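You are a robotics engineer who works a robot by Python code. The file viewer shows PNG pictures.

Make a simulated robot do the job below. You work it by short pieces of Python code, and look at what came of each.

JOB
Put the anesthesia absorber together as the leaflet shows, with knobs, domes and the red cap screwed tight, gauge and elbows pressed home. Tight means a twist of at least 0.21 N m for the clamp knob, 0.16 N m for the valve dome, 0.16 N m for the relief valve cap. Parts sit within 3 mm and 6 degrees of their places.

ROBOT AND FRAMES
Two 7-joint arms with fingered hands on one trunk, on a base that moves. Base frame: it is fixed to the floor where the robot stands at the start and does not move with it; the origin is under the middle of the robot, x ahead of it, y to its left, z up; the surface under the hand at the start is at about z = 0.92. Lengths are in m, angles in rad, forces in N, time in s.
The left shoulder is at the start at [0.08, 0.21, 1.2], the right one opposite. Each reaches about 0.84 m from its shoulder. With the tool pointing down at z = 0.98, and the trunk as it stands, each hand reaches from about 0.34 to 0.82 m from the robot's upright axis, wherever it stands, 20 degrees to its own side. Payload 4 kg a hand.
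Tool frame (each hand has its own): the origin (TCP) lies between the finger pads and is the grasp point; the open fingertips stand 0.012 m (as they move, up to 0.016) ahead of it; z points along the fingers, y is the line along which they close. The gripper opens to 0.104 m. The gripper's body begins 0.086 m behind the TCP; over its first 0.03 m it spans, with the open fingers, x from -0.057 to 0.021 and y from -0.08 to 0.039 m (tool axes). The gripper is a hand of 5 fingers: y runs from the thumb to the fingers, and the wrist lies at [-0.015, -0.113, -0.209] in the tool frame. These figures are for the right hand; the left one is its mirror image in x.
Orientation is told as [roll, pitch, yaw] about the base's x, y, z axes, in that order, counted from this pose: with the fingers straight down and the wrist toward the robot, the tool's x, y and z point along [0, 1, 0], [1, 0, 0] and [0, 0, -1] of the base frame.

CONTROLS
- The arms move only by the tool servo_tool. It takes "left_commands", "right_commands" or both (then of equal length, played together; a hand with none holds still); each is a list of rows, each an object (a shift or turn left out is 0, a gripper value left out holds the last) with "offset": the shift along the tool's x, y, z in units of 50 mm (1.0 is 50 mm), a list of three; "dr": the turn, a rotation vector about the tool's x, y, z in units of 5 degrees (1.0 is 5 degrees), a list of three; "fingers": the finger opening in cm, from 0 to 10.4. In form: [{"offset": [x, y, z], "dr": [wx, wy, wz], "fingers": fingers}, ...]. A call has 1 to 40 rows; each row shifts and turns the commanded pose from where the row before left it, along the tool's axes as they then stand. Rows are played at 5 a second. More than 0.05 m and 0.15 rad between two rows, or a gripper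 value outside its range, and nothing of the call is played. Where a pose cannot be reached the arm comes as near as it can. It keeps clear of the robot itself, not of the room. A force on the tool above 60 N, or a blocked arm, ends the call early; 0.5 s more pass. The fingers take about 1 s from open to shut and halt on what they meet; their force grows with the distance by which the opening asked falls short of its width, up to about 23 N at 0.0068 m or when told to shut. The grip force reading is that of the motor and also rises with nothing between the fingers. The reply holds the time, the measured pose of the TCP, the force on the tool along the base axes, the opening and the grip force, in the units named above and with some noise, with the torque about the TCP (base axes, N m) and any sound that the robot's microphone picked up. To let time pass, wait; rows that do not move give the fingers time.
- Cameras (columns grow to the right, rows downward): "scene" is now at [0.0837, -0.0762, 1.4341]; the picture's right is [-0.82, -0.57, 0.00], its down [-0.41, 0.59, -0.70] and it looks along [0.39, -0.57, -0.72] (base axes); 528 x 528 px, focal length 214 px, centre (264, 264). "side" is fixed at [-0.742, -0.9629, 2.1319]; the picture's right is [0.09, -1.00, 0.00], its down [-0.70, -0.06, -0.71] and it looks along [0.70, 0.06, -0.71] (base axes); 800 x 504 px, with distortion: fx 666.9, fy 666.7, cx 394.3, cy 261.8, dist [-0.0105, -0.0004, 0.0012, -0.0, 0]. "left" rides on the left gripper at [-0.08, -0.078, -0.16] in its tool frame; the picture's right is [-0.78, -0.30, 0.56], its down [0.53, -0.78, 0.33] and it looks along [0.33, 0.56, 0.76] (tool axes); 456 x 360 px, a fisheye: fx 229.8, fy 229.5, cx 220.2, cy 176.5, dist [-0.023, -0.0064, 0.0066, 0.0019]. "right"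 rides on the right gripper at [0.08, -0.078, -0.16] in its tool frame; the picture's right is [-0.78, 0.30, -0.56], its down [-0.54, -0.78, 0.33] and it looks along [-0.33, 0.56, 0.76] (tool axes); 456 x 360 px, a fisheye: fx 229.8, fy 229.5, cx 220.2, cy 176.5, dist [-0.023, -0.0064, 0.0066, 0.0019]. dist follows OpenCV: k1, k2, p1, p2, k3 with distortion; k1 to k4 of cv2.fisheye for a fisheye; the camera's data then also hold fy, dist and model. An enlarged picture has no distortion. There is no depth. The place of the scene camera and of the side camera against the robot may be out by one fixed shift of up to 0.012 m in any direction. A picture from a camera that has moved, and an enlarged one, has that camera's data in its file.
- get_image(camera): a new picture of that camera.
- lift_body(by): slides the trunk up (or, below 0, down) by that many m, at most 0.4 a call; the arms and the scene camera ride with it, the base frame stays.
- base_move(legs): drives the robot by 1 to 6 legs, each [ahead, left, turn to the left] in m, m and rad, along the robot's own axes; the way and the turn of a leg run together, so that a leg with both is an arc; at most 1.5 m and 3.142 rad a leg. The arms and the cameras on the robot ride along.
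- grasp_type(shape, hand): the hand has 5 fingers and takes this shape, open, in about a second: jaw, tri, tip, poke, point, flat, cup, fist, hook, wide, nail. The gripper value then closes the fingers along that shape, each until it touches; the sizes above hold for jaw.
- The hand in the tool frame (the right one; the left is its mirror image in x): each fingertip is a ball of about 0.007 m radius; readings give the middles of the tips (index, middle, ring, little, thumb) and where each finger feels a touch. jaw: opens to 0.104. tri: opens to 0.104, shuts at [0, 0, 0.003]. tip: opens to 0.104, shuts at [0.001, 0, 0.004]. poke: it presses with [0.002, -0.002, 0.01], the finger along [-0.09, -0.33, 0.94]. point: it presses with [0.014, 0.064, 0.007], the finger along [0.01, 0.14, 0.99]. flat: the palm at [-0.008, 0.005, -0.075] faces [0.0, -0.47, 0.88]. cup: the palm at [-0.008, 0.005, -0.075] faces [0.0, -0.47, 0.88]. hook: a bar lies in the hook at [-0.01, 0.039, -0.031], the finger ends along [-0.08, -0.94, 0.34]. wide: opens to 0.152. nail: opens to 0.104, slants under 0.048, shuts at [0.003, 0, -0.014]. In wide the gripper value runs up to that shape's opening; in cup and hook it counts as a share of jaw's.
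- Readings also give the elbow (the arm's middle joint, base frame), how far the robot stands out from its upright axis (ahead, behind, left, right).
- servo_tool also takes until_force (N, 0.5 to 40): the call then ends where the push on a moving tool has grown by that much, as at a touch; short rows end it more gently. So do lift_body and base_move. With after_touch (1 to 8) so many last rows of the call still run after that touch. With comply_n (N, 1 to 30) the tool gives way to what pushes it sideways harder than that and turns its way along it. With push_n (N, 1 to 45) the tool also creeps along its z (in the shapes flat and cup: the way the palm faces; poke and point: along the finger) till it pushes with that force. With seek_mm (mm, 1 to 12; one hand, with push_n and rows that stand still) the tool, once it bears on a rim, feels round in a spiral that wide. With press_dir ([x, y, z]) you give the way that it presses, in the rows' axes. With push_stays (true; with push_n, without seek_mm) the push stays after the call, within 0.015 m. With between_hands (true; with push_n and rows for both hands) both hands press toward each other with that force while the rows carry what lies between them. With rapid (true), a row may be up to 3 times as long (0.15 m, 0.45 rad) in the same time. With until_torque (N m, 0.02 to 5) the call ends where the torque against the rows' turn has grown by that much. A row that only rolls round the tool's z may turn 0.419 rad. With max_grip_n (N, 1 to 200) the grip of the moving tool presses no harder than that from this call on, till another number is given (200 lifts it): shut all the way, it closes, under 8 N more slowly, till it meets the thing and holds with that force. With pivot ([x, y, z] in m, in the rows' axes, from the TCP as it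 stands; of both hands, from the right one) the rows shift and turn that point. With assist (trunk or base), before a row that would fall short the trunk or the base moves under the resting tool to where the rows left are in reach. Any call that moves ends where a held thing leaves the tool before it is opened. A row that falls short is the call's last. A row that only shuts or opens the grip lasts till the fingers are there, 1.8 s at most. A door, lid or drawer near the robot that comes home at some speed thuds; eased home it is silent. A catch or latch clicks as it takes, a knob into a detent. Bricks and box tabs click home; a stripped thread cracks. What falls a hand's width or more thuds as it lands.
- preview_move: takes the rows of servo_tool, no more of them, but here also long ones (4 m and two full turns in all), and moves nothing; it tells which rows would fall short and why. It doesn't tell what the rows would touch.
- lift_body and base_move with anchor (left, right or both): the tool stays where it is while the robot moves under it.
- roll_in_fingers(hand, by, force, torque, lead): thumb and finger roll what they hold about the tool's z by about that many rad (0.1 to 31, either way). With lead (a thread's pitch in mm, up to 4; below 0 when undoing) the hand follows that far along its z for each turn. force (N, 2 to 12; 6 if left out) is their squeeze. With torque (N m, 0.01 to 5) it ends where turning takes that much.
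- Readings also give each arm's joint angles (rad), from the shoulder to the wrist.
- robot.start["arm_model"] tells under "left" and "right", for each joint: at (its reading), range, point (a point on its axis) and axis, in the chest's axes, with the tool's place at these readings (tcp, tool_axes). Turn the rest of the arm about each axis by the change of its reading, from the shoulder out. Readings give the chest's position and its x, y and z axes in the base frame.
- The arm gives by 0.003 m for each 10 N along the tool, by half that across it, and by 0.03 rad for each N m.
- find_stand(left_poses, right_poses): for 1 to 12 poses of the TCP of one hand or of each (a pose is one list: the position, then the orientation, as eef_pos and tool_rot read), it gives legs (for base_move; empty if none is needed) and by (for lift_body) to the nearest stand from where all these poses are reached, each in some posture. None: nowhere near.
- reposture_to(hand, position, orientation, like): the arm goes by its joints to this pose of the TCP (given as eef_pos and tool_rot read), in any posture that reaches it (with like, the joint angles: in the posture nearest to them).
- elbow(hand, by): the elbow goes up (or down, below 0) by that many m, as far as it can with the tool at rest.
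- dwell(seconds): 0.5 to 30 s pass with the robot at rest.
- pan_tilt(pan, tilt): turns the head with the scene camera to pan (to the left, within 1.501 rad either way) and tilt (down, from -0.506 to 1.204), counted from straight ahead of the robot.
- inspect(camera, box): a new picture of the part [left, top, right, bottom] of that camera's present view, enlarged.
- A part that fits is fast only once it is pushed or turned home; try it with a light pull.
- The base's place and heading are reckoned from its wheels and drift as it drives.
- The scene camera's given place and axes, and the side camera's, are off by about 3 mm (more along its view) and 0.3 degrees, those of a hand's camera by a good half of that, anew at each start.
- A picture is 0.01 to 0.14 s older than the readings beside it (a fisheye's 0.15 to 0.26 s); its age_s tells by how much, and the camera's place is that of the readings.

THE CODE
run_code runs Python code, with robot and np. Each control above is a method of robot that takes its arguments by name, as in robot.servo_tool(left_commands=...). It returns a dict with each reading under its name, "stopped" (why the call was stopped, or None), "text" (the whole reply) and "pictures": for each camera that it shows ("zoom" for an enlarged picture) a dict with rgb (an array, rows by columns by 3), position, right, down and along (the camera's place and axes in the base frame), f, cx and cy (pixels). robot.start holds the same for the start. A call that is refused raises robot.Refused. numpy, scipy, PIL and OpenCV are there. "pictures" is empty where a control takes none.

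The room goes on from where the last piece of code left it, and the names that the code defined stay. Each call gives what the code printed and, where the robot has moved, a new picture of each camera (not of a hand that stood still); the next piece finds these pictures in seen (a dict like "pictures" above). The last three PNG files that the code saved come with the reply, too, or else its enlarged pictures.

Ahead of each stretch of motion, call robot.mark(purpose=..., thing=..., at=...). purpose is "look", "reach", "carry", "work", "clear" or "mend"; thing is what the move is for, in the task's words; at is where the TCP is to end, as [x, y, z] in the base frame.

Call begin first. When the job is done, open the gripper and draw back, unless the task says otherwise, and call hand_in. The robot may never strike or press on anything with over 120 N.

Request:
begin()

```text
The code runs in /workdir/runs/start0.
clock: 0.0
left_eef_pos: [0.5248, -0.102, 1.2536]
left_tool_rot: [0.001, 0.004, -0.002]
left_wrist_force: [0.5, 0.3, -0.5]
left_wrist_torque: [-0.04, -0.01, 0.01]
left_gripper_width: 0.1036
left_gripper_force: 0.0
left_shape: jaw
left_fingertips: [[-0.0061, 0.0574, 0.0031], [0.0109, 0.0586, 0.0031], [0.0283, 0.0601, 0.0003], [0.0425, 0.0565, -0.0193], [-0.0015, -0.0592, 0.0015]]
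left_joint angles: [-0.354, 1.78, -0.756, 0.96, 0.539, -2.016, 0.852]
left_elbow: [0.3646, 0.1181, 1.2465]
right_eef_pos: [0.3517, -0.4595, 1.1749]
right_tool_rot: [0.001, 0.001, -0.001]
right_wrist_force: [-0.6, 0.4, 0.9]
right_wrist_torque: [0.01, -0.02, -0.01]
right_gripper_width: 0.1036
right_gripper_force: 0.0
right_shape: jaw
right_fingertips: [[0.0056, 0.0585, 0.0031], [-0.0111, 0.0591, 0.0039], [-0.029, 0.0591, 0.0002], [-0.0428, 0.0572, -0.019], [-0.0007, -0.0589, 0.0015]]
right_joint angles: [1.471, 1.356, -0.489, 1.74, 1.395, -2.012, 0.028]
right_elbow: [0.0992, -0.4997, 1.1211]
trunk travel left (down, up): [-0.575, 0.265]
robot x, y, heading: [-0.0022, -0.0026, -0.002]
stands out: [0.601, 0.27, 0.291, 0.56]
chest position: [0.003, -0.0017, 1.2015]
chest axes: [[1.0, 0.0, -0.0023], [0.0, 1.0, 0.0019], [0.0023, -0.0019, 1.0]]
head pan, tilt: [-0.969, 0.798]
at 0 s; pictures: scene, right, left, side
```

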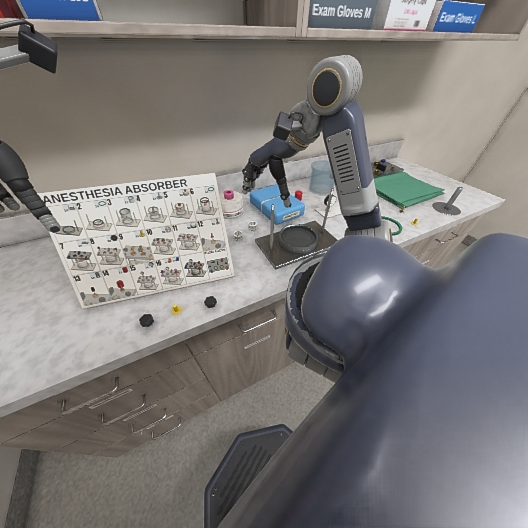

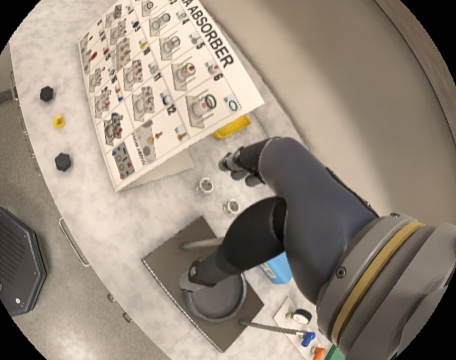

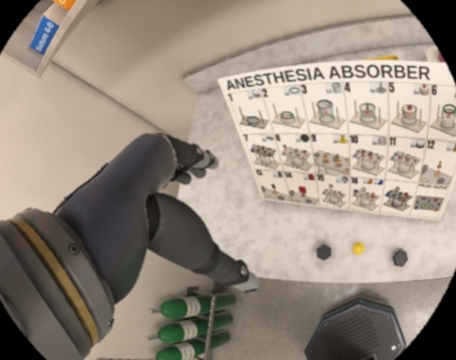

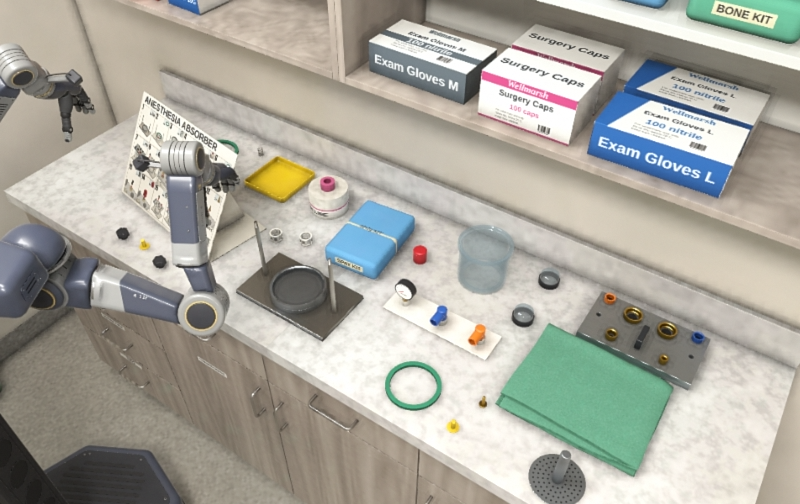

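```python
import os
print(os.getcwd(), os.listdir('.'))
print(robot.start.keys())
for k,v in robot.start['pictures'].items():
    print(k,{a:(b if a!='rgb' else b.shape) for a,b in v.items()})
print(robot.start['arm_model'])
r=robot.inspect(camera='scene',box=[35,165,245,315])
print(r['text'])
r=robot.inspect(camera='left',box=[210,55,456,225])
```

```text
/workdir/runs/start0 ['now.json', '.link', '.new', '.mark', '.shown', 'printed.txt', 'pics']
dict_keys(['stopped', 'text', 'clock', 'left_eef_pos', 'left_tool_rot', 'left_wrist_force', 'left_wrist_torque', 'left_gripper_width', 'left_gripper_force', 'left_shape', 'left_fingertips', 'left_joint angles', 'left_elbow', 'right_eef_pos', 'right_tool_rot', 'right_wrist_force', 'right_wrist_torque', 'right_gripper_width', 'right_gripper_force', 'right_shape', 'right_fingertips', 'right_joint angles', 'right_elbow', 'trunk travel left (down, up)', 'robot x, y, heading', 'stands out', 'chest position', 'chest axes', 'head pan, tilt', 'pictures', 'arm_model'])
scene {'position': array([ 0.0837, -0.0762,  1.4341]), 'right': array([-8.243e-01, -5.661e-01,  8.000e-04]), 'down': array([-0.4065,  0.591 , -0.6968]), 'along': array([ 0.3939, -0.5747, -0.7173]), 'f': 213.8, 'cx': 264.0, 'cy': 264.0, 'age_s': 0.017, 'rgb': (528, 528, 3)}
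right {'position': array([ 0.2736, -0.378 ,  1.3364]), 'right': array([ 0.2978, -0.7761,  0.5559]), 'down': array([-0.7767, -0.5356, -0.3316]), 'along': array([ 0.5551, -0.3329, -0.7623]), 'f': 229.8, 'cx': 220.2, 'cy': 176.5, 'fy': 229.5, 'dist': array([-0.023 , -0.0064,  0.0066,  0.0019]), 'model': 'fisheye', 'age_s': 0.161, 'rgb': (360, 456, 3)}
left {'position': array([ 0.4479, -0.1817,  1.4134]), 'right': array([-0.2964, -0.7767, -0.5558]), 'down': array([-0.7782,  0.5337, -0.3311]), 'along': array([ 0.5537,  0.3344, -0.7626]), 'f': 229.8, 'cx': 220.2, 'cy': 176.5, 'fy': 229.5, 'dist': array([-0.023 , -0.0064,  0.0066,  0.0019]), 'model': 'fisheye', 'age_s': 0.18, 'rgb': (360, 456, 3)}
side {'position': array([-0.742 , -0.9629,  2.1319]), 'right': array([ 0.088 , -0.9961,  0.    ]), 'down': array([-0.7046, -0.0623, -0.7069]), 'along': array([ 0.7041,  0.0622, -0.7074]), 'f': 666.9, 'cx': 394.3, 'cy': 261.8, 'fy': 666.7, 'dist': array([-0.0105, -0.0004,  0.0012, -0.    ,  0.    ]), 'model': 'radial', 'age_s': 0.102, 'rgb': (504, 800, 3)}
{'left': {'at': [-0.35413, 1.78041, -0.7552, 0.95993, 0.53966, -2.01586, 0.85102], 'range': [[-1.8675, 1.8675], [-1.15192, 2.16421], [-2.56563, 2.56563], [0.03491, 2.56563], [-2.86234, 2.86234], [-2.00713, 2.00713], [-3.00197, 3.00197]], 'point': [[0.0771, 0.2124, 0.0699], [0.0772, 0.2123, -0.0001], [0.1598, 0.1818, 0.0189], [0.3599, 0.1224, 0.0489], [0.361, 0.0562, 0.1212], [0.4046, -0.0818, 0.265], [0.4469, -0.082, 0.2092]], 'axis': [[-0.0023, 0.0019, 1.0], [-0.3468, -0.938, 0.001], [-0.9169, 0.3388, -0.2108], [-0.1171, -0.7337, -0.6694], [-0.2134, 0.6768, -0.7045], [-0.5989, -0.6604, -0.453], [-0.6048, 0.0022, 0.7964]], 'slides': [False, False, False, False, False, False, False], 'tcp': [0.5188, -0.0974, 0.0562], 'tool_axes': [[0.0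, 1.0, -0.0027], [1.0, 0.0, 0.0037], [0.0037, -0.0027, -1.0]]}, 'right': {'at': [1.47166, 1.35595, -0.48904, 1.74062, 1.39399, -2.01324, 0.02758], 'range': [[-1.8675, 1.8675], [-1.15192, 2.16421], [-2.56563, 2.56563], [0.03491, 2.56563], [-2.86234, 2.86234], [-2.00713, 2.00713], [-3.00197, 3.00197]], 'point': [[0.0771, -0.2076, 0.0707], [0.0772, -0.2077, 0.0007], [0.086, -0.2953, -0.0183], [0.0967, -0.4967, -0.0799], [0.1374, -0.4745, 0.0065], [0.2314, -0.4689, 0.1874], [0.2737, -0.469, 0.1317]], 'axis': [[0.0023, -0.0019, -1.0], [-0.9951, -0.0991, -0.0021], [0.0973, -0.9726, -0.2111], [-0.8696, -0.1862, 0.4574], [0.4607, 0.0274, 0.8871], [0.022, -0.9996, 0.0194], [0.6046, -0.0022, -0.7965]], 'slides': [False, False, False, False, False, False, False], 'tcp': [0.3456, -0.4545, -0.0214], 'tool_axes': [[0.0, 1.0, -0.0028], [1.0, 0.0, 0.0035], [0.0035, -0.0028, -1.0]]}}
2.51 times; it has an f, cx and cy of its own
at 0 s; pictures: 002_zoom.png, 003_zoom.png
```

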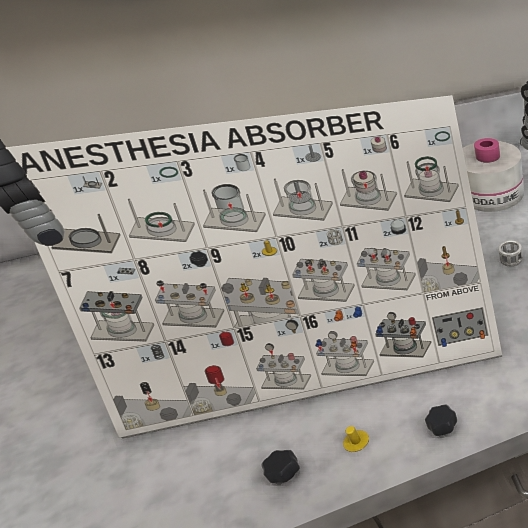

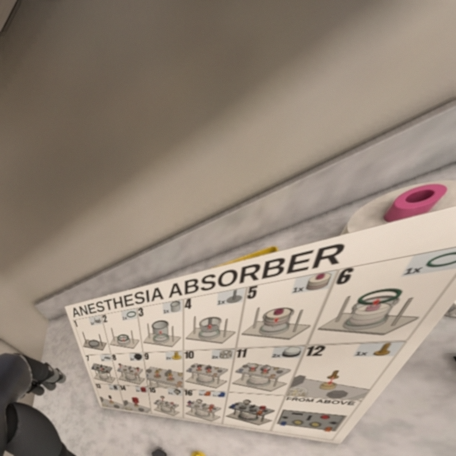

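```python
from PIL import Image
import cv2
def zoom(cam,box,name=None,scale=1):
    r=robot.inspect(camera=cam,box=[int(b) for b in box])
    p=r['pictures']['zoom']
    if name:
        im=Image.fromarray(p['rgb'])
        if scale!=1: im=im.resize((int(im.width*scale),int(im.height*scale)),Image.LANCZOS)
        im.save(name)
    return p
a=zoom('scene',[45,190,133,278],'a.png',2)
b=zoom('scene',[100,180,188,268],'b.png',2)
c=zoom('scene',[150,175,238,263],'c.png',2)
```

```text
at 0 s; pictures: a.png, b.png, c.png
```

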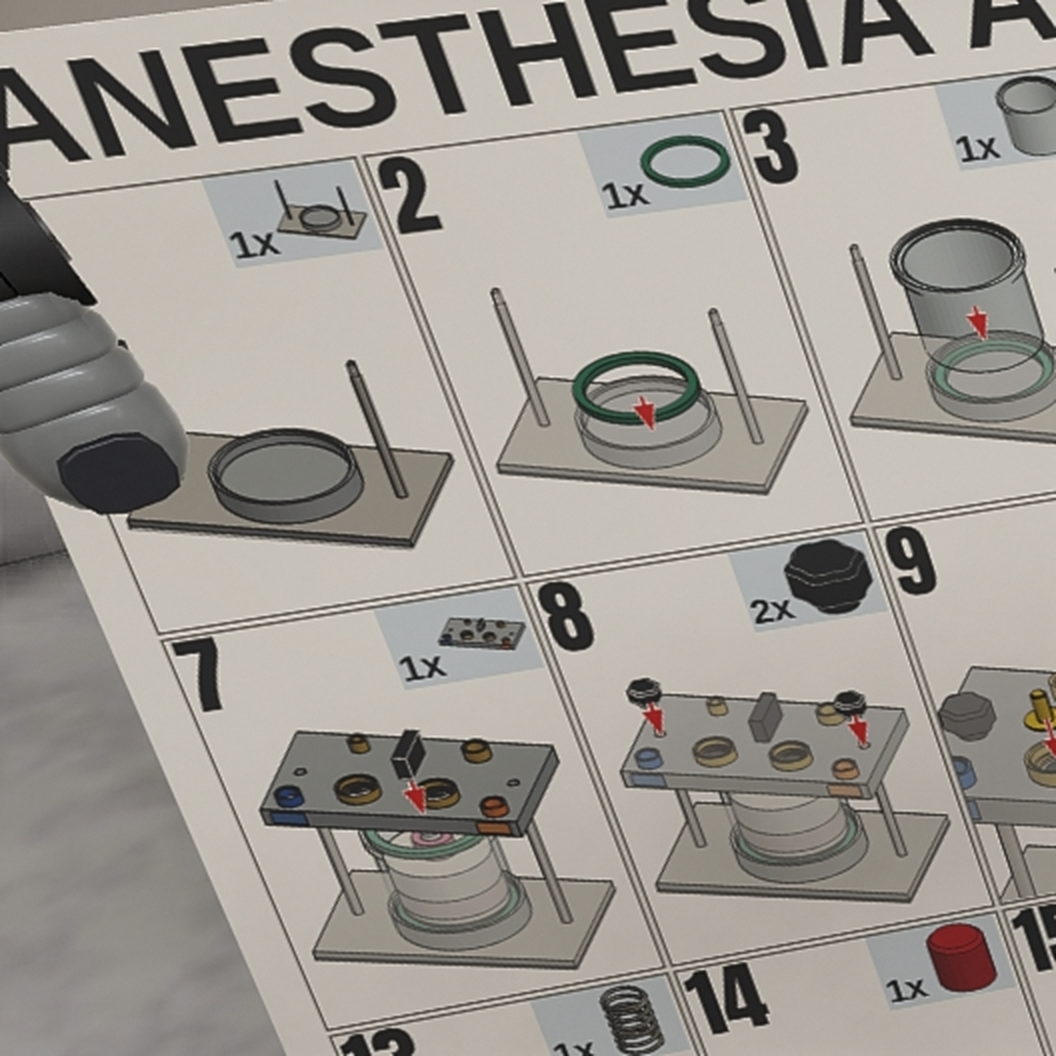

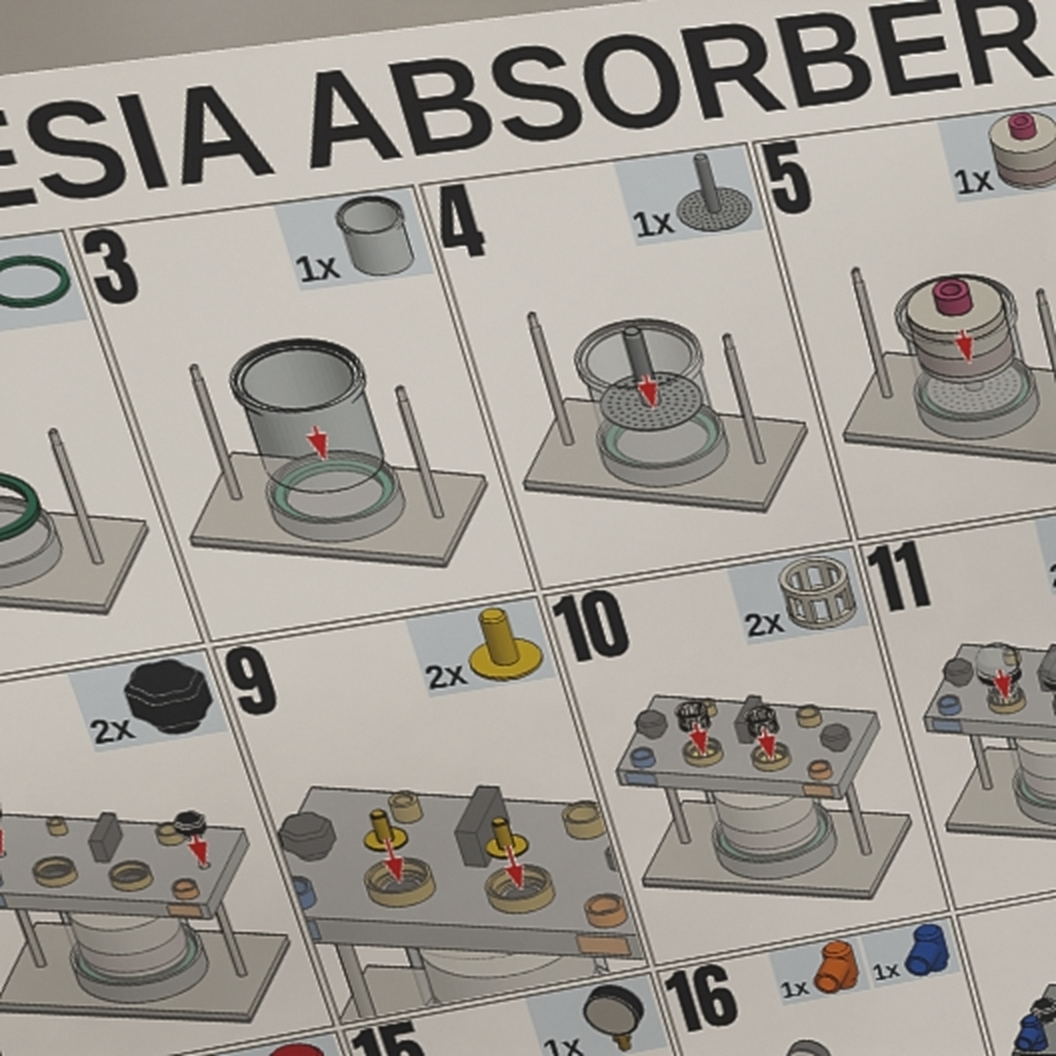

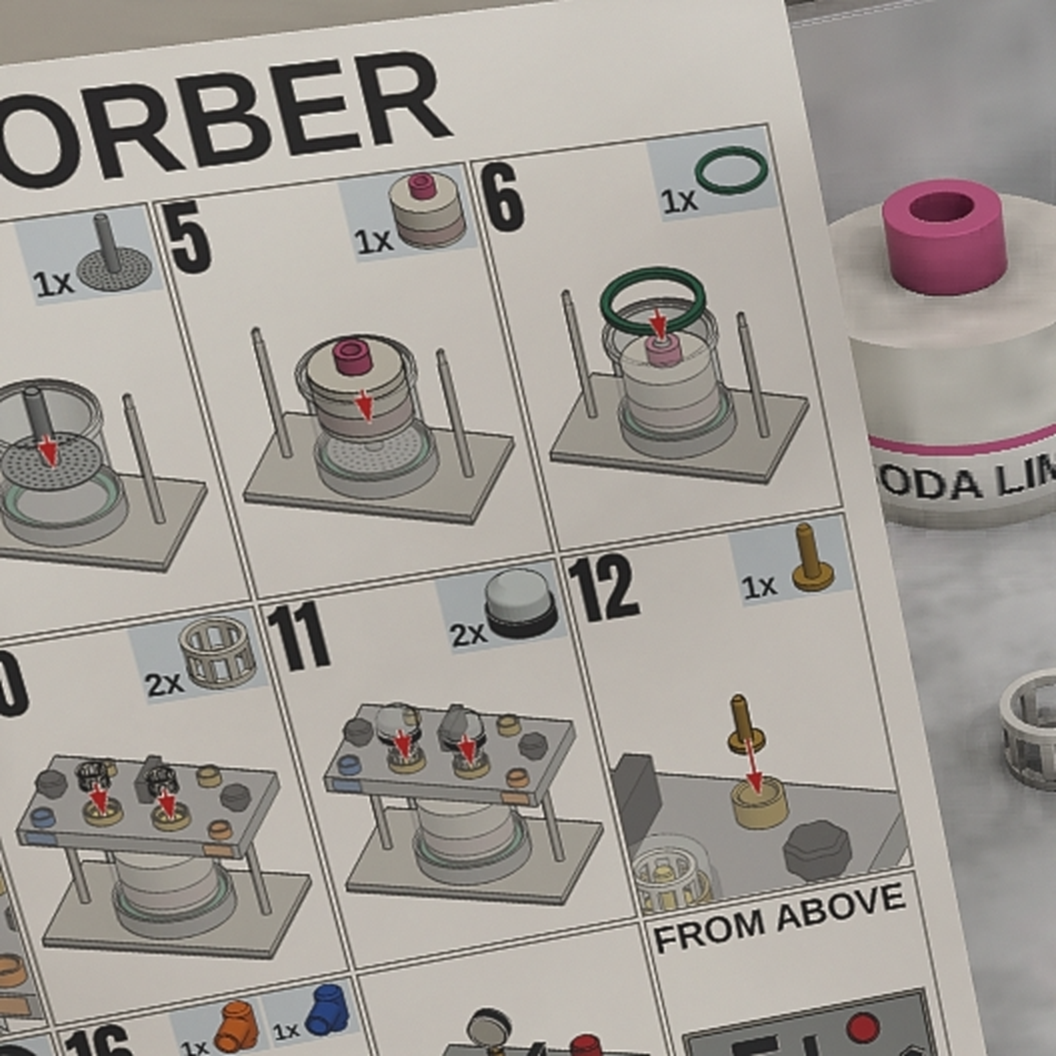

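```python
a=zoom('scene',[58,228,146,316],'a.png',2)
b=zoom('scene',[105,220,193,308],'b.png',2)
c=zoom('scene',[155,210,243,298],'c.png',2)
```

```text
at 0 s; pictures: a.png, b.png, c.png
```

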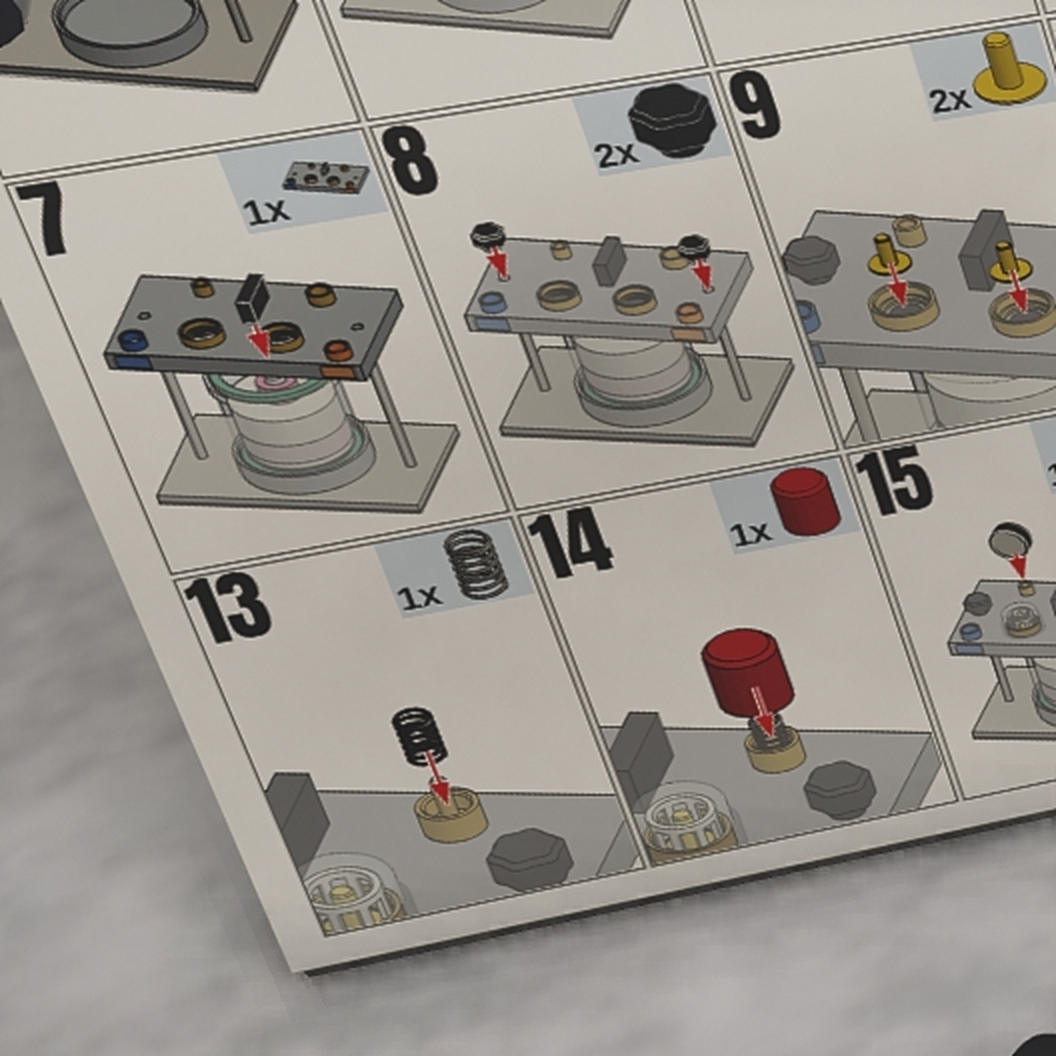

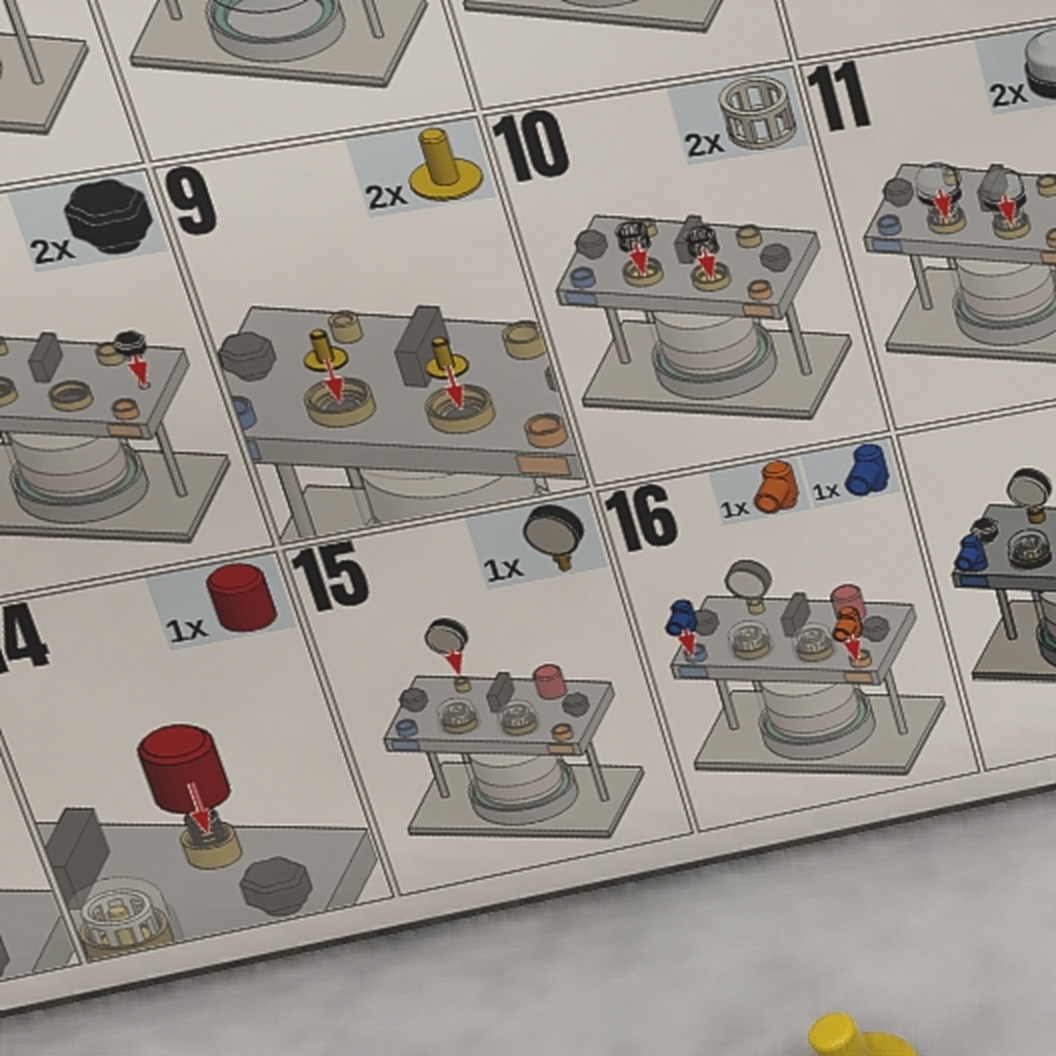

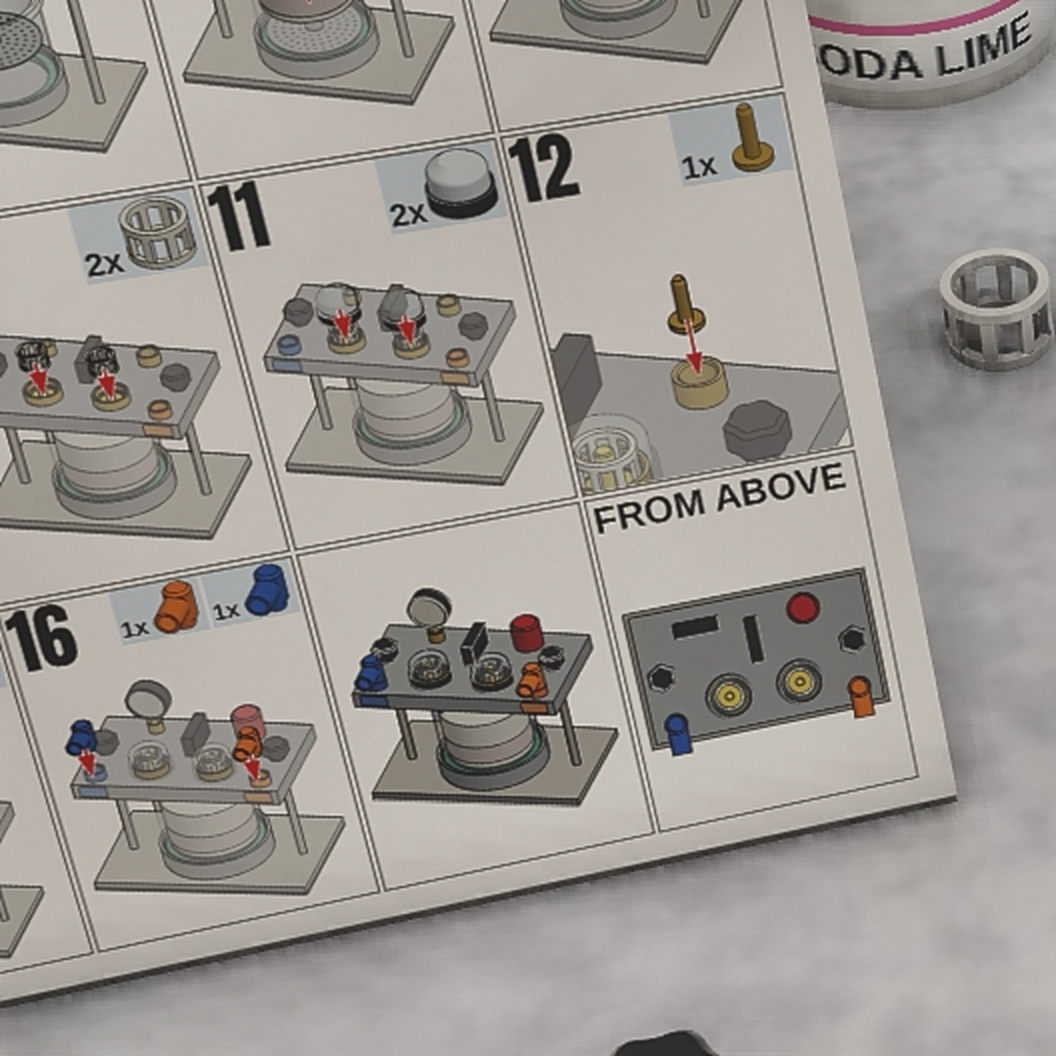

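```python
a=zoom('side',[200,120,420,340],'a.png',1.3)
b=zoom('side',[370,220,590,440],'b.png',1.3)
c=zoom('side',[500,270,730,500],'c.png',1.3)
print(a['rgb'].shape,{k:v for k,v in a.items() if k!='rgb'})
```

```text
(506, 800, 3) {'position': array([-0.742 , -0.9629,  2.1319]), 'right': array([ 0.088 , -0.9961,  0.    ]), 'down': array([-0.7046, -0.0623, -0.7069]), 'along': array([ 0.7041,  0.0622, -0.7074]), 'f': 1529.3, 'cx': 593.7, 'cy': 326.1, 'age_s': 0.102}
at 0 s; pictures: a.png, b.png, c.png
```

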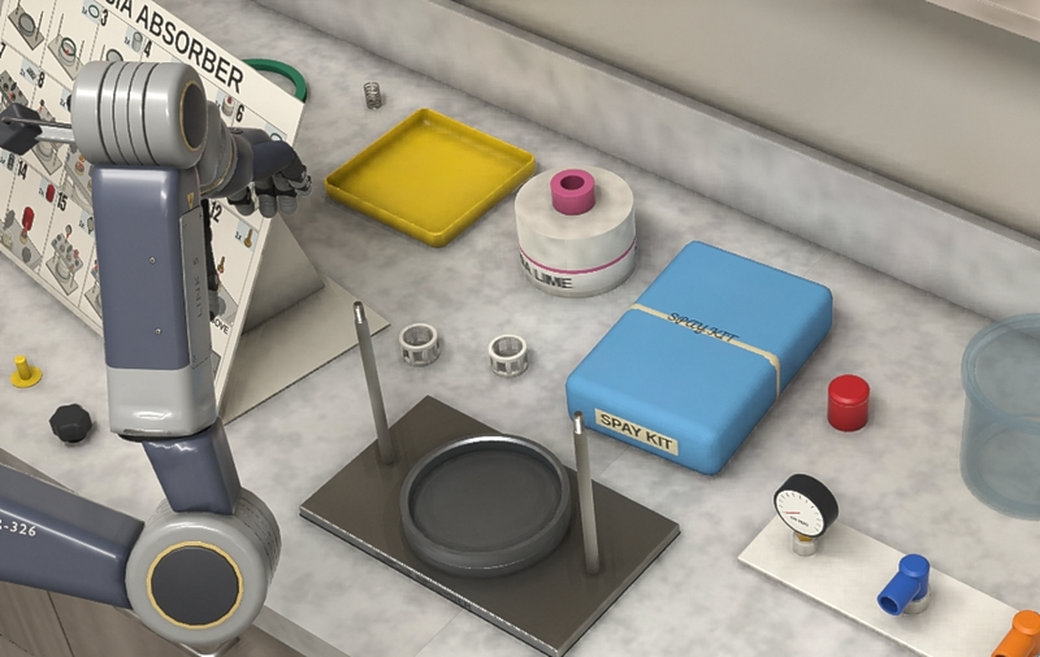

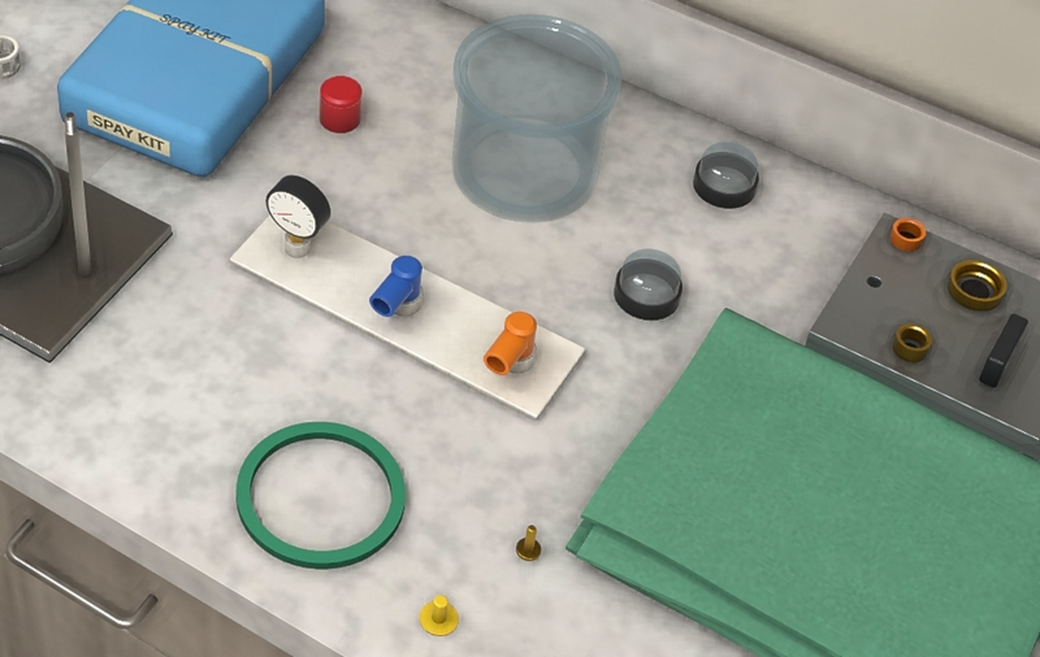

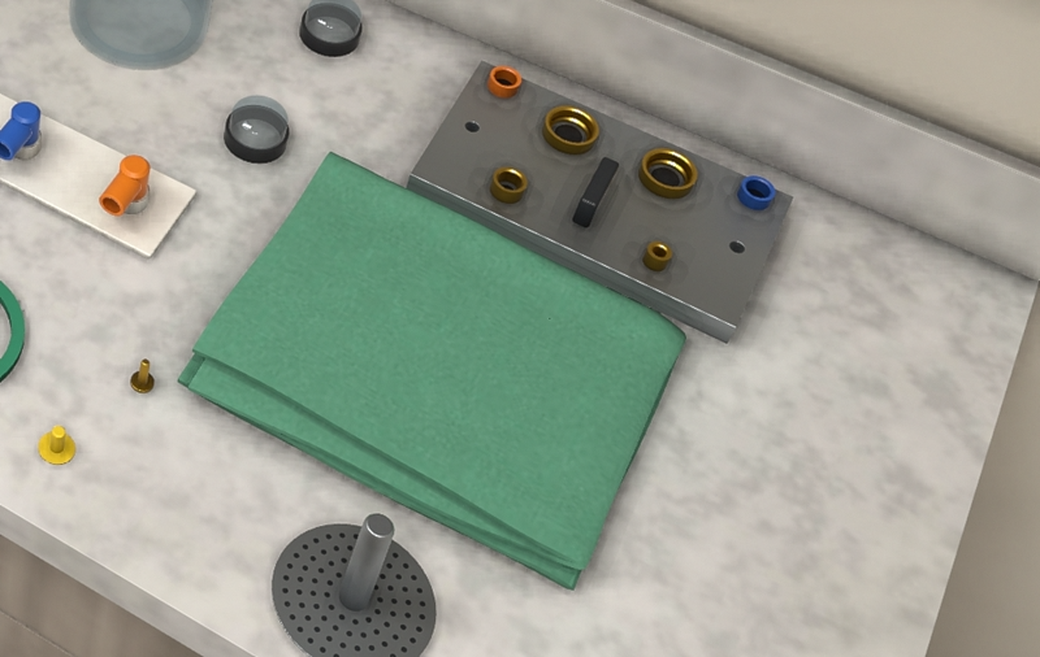

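```python
lib = r'''
import numpy as np, cv2
from PIL import Image, ImageDraw
from scipy.spatial.transform import Rotation as Rot
from scipy.optimize import least_squares
np.set_printoptions(precision=4,suppress=True,linewidth=160)
def Kof(p): return np.array([[p['f'],0,p['cx']],[0,p.get('fy',p['f']),p['cy']],[0,0,1.]])
def Rof(p):
    M=np.array([p['right'],p['down'],p['along']],float).T
    U,S,Vt=np.linalg.svd(M); return U@Vt
def ray(p,uv):
    uv=np.array(uv,float).reshape(-1,1,2)
    m=p.get('model')
    if m=='fisheye': n=cv2.fisheye.undistortPoints(uv,Kof(p),np.array(p['dist'],float))
    elif m=='radial': n=cv2.undistortPoints(uv,Kof(p),np.array(p['dist'],float))
    else: n=cv2.undistortPoints(uv,Kof(p),None)
    n=n.reshape(-1,2); d=np.c_[n,np.ones(len(n))]@Rof(p).T
    d/=np.linalg.norm(d,axis=1)[:,None]
    return d[0] if len(d)==1 else d
def onz(p,uv,z):
    d=ray(p,uv); o=np.array(p['position'])
    t=(z-o[2])/d[...,2]
    return o+d*np.asarray(t)[...,None]
def proj(p,X):
    X=np.array(X,float).reshape(-1,3)
    c=(X-np.array(p['position']))@Rof(p)
    m=p.get('model')
    if m=='fisheye':
        r=np.hypot(c[:,0],c[:,1]); th=np.arctan2(r,c[:,2]); k=p['dist']
        td=th*(1+k[0]*th**2+k[1]*th**4+k[2]*th**6+k[3]*th**8)
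        uv=np.c_[p['f']*td*c[:,0]/r+p['cx'],p['fy']*td*c[:,1]/r+p['cy']]
    else:
        uv,_=cv2.projectPoints(c,np.zeros(3),np.zeros(3),Kof(p),np.array(p['dist'],float) if m=='radial' else None)
        uv=uv.reshape(-1,2)
    return uv[0] if len(uv)==1 else uv
def tri(obs):
    A=np.zeros((3,3));b=np.zeros(3);L=[]
    for p,uv in obs:
        d=ray(p,uv);o=np.array(p['position']);M=np.eye(3)-np.outer(d,d);A+=M;b+=M@o;L.append((M,o))
    X=np.linalg.solve(A,b)
    return X,[round(float(np.linalg.norm(M@(X-o))),4) for M,o in L]
R0=np.array([[0,1,0],[1,0,0],[0,0,-1.]]).T
def rpy2R(r): return Rot.from_euler('xyz',r).as_matrix()@R0
def R2rpy(R): return Rot.from_matrix(R@R0.T).as_euler('xyz')
'''
open('lib.py','w').write(lib); exec(lib)
S=robot.start['pictures']; side0=S['side']; sc0=S['scene']
pts={'base centre':(298,292),'ringA':(413,385),'yellowB':(453,427),'poppet':(483,403),'canister':(481,274),'dome1':(523,318),'dome2':(549,283),'red':(420,258),
'gauge':(404,303),'blue':(440,320),'orange':(480,340),'head':(643,345),'screen':(557,478),'lime':(329,205),'cage1':(276,238),'cage2':(306,242),'spring':(261,153),'ringB':(222,147),'knob1':(123,235),'yellowA':(144,246),'knob2':(159,263),
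'edge1':(5,190),'edge2':(490,503),'back1':(162,100),'back2':(799,372),'tray':(280,180),'end':(765,500)}
for k,v in pts.items(): print(k,onz(side0,v,0.92))
print(tri([(side0,(144,246)),(sc0,(176,311))]))
print(tri([(side0,(123,233)),(sc0,(146.5,320))]))
print(tri([(side0,(159,261)),(sc0,(210.5,302))]))
```

```text
base centre [ 0.339  -0.6298  0.92  ]
ringA [ 0.0917 -0.93    0.92  ]
yellowB [-0.0041 -1.0191  0.92  ]
poppet [ 0.0592 -1.081   0.92  ]
canister [ 0.4403 -1.0781  0.92  ]
dome1 [ 0.3037 -1.1767  0.92  ]
dome2 [ 0.424  -1.2468  0.92  ]
red [ 0.484  -0.9213  0.92  ]
gauge [ 0.326  -0.8921  0.92  ]
blue [ 0.2802 -0.981   0.92  ]
orange [ 0.2284 -1.075   0.92  ]
head [ 0.2468 -1.4466  0.92  ]
screen [-0.0989 -1.2233  0.92  ]
lime [ 0.673  -0.6537  0.92  ]
cage1 [ 0.526  -0.5343  0.92  ]
cage2 [ 0.5177 -0.6169  0.92  ]
spring [ 0.8996 -0.4065  0.92  ]
ringB [ 0.9202 -0.2783  0.92  ]
knob1 [ 0.502  -0.1225  0.92  ]
yellowA [ 0.4653 -0.1939  0.92  ]
knob2 [ 0.4072 -0.2547  0.92  ]
edge1 [0.659  0.2916 0.92  ]
edge2 [-0.161 -1.093  0.92 ]
back1 [ 1.1712 -0.0001  0.92  ]
back2 [ 0.2006 -1.7788  0.92  ]
tray [ 0.7727 -0.4928  0.92  ]
end [-0.11   -1.6139  0.92  ]
(array([ 0.4574, -0.1991,  0.9283]), [0.0002, 0.0002])
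(array([ 0.4868, -0.1354,  0.9431]), [0.0006, 0.0006])
(array([ 0.3906, -0.2669,  0.9449]), [0.0001, 0.0001])
at 0 s; pictures: none, as the robot has not moved
```

```python
Z={}
Z['base']=zoom('side',[228,215,372,340],'a.png',1.5)
Z['ring']=zoom('side',[380,355,510,440],'b.png',1.5)
Z['can']=zoom('side',[430,218,570,335],'c.png',1.5)
for k,p in Z.items(): print(k,p['rgb'].shape,p['f'],p['cx'],p['cy'])
```

```text
base (506, 800, 3) 2694.3 781.2 189.4
ring (506, 800, 3) 3964.1 98.5 -554.3
can (506, 800, 3) 2880.4 -57.0 189.4
at 0 s; pictures: a.png, b.png, c.png
```

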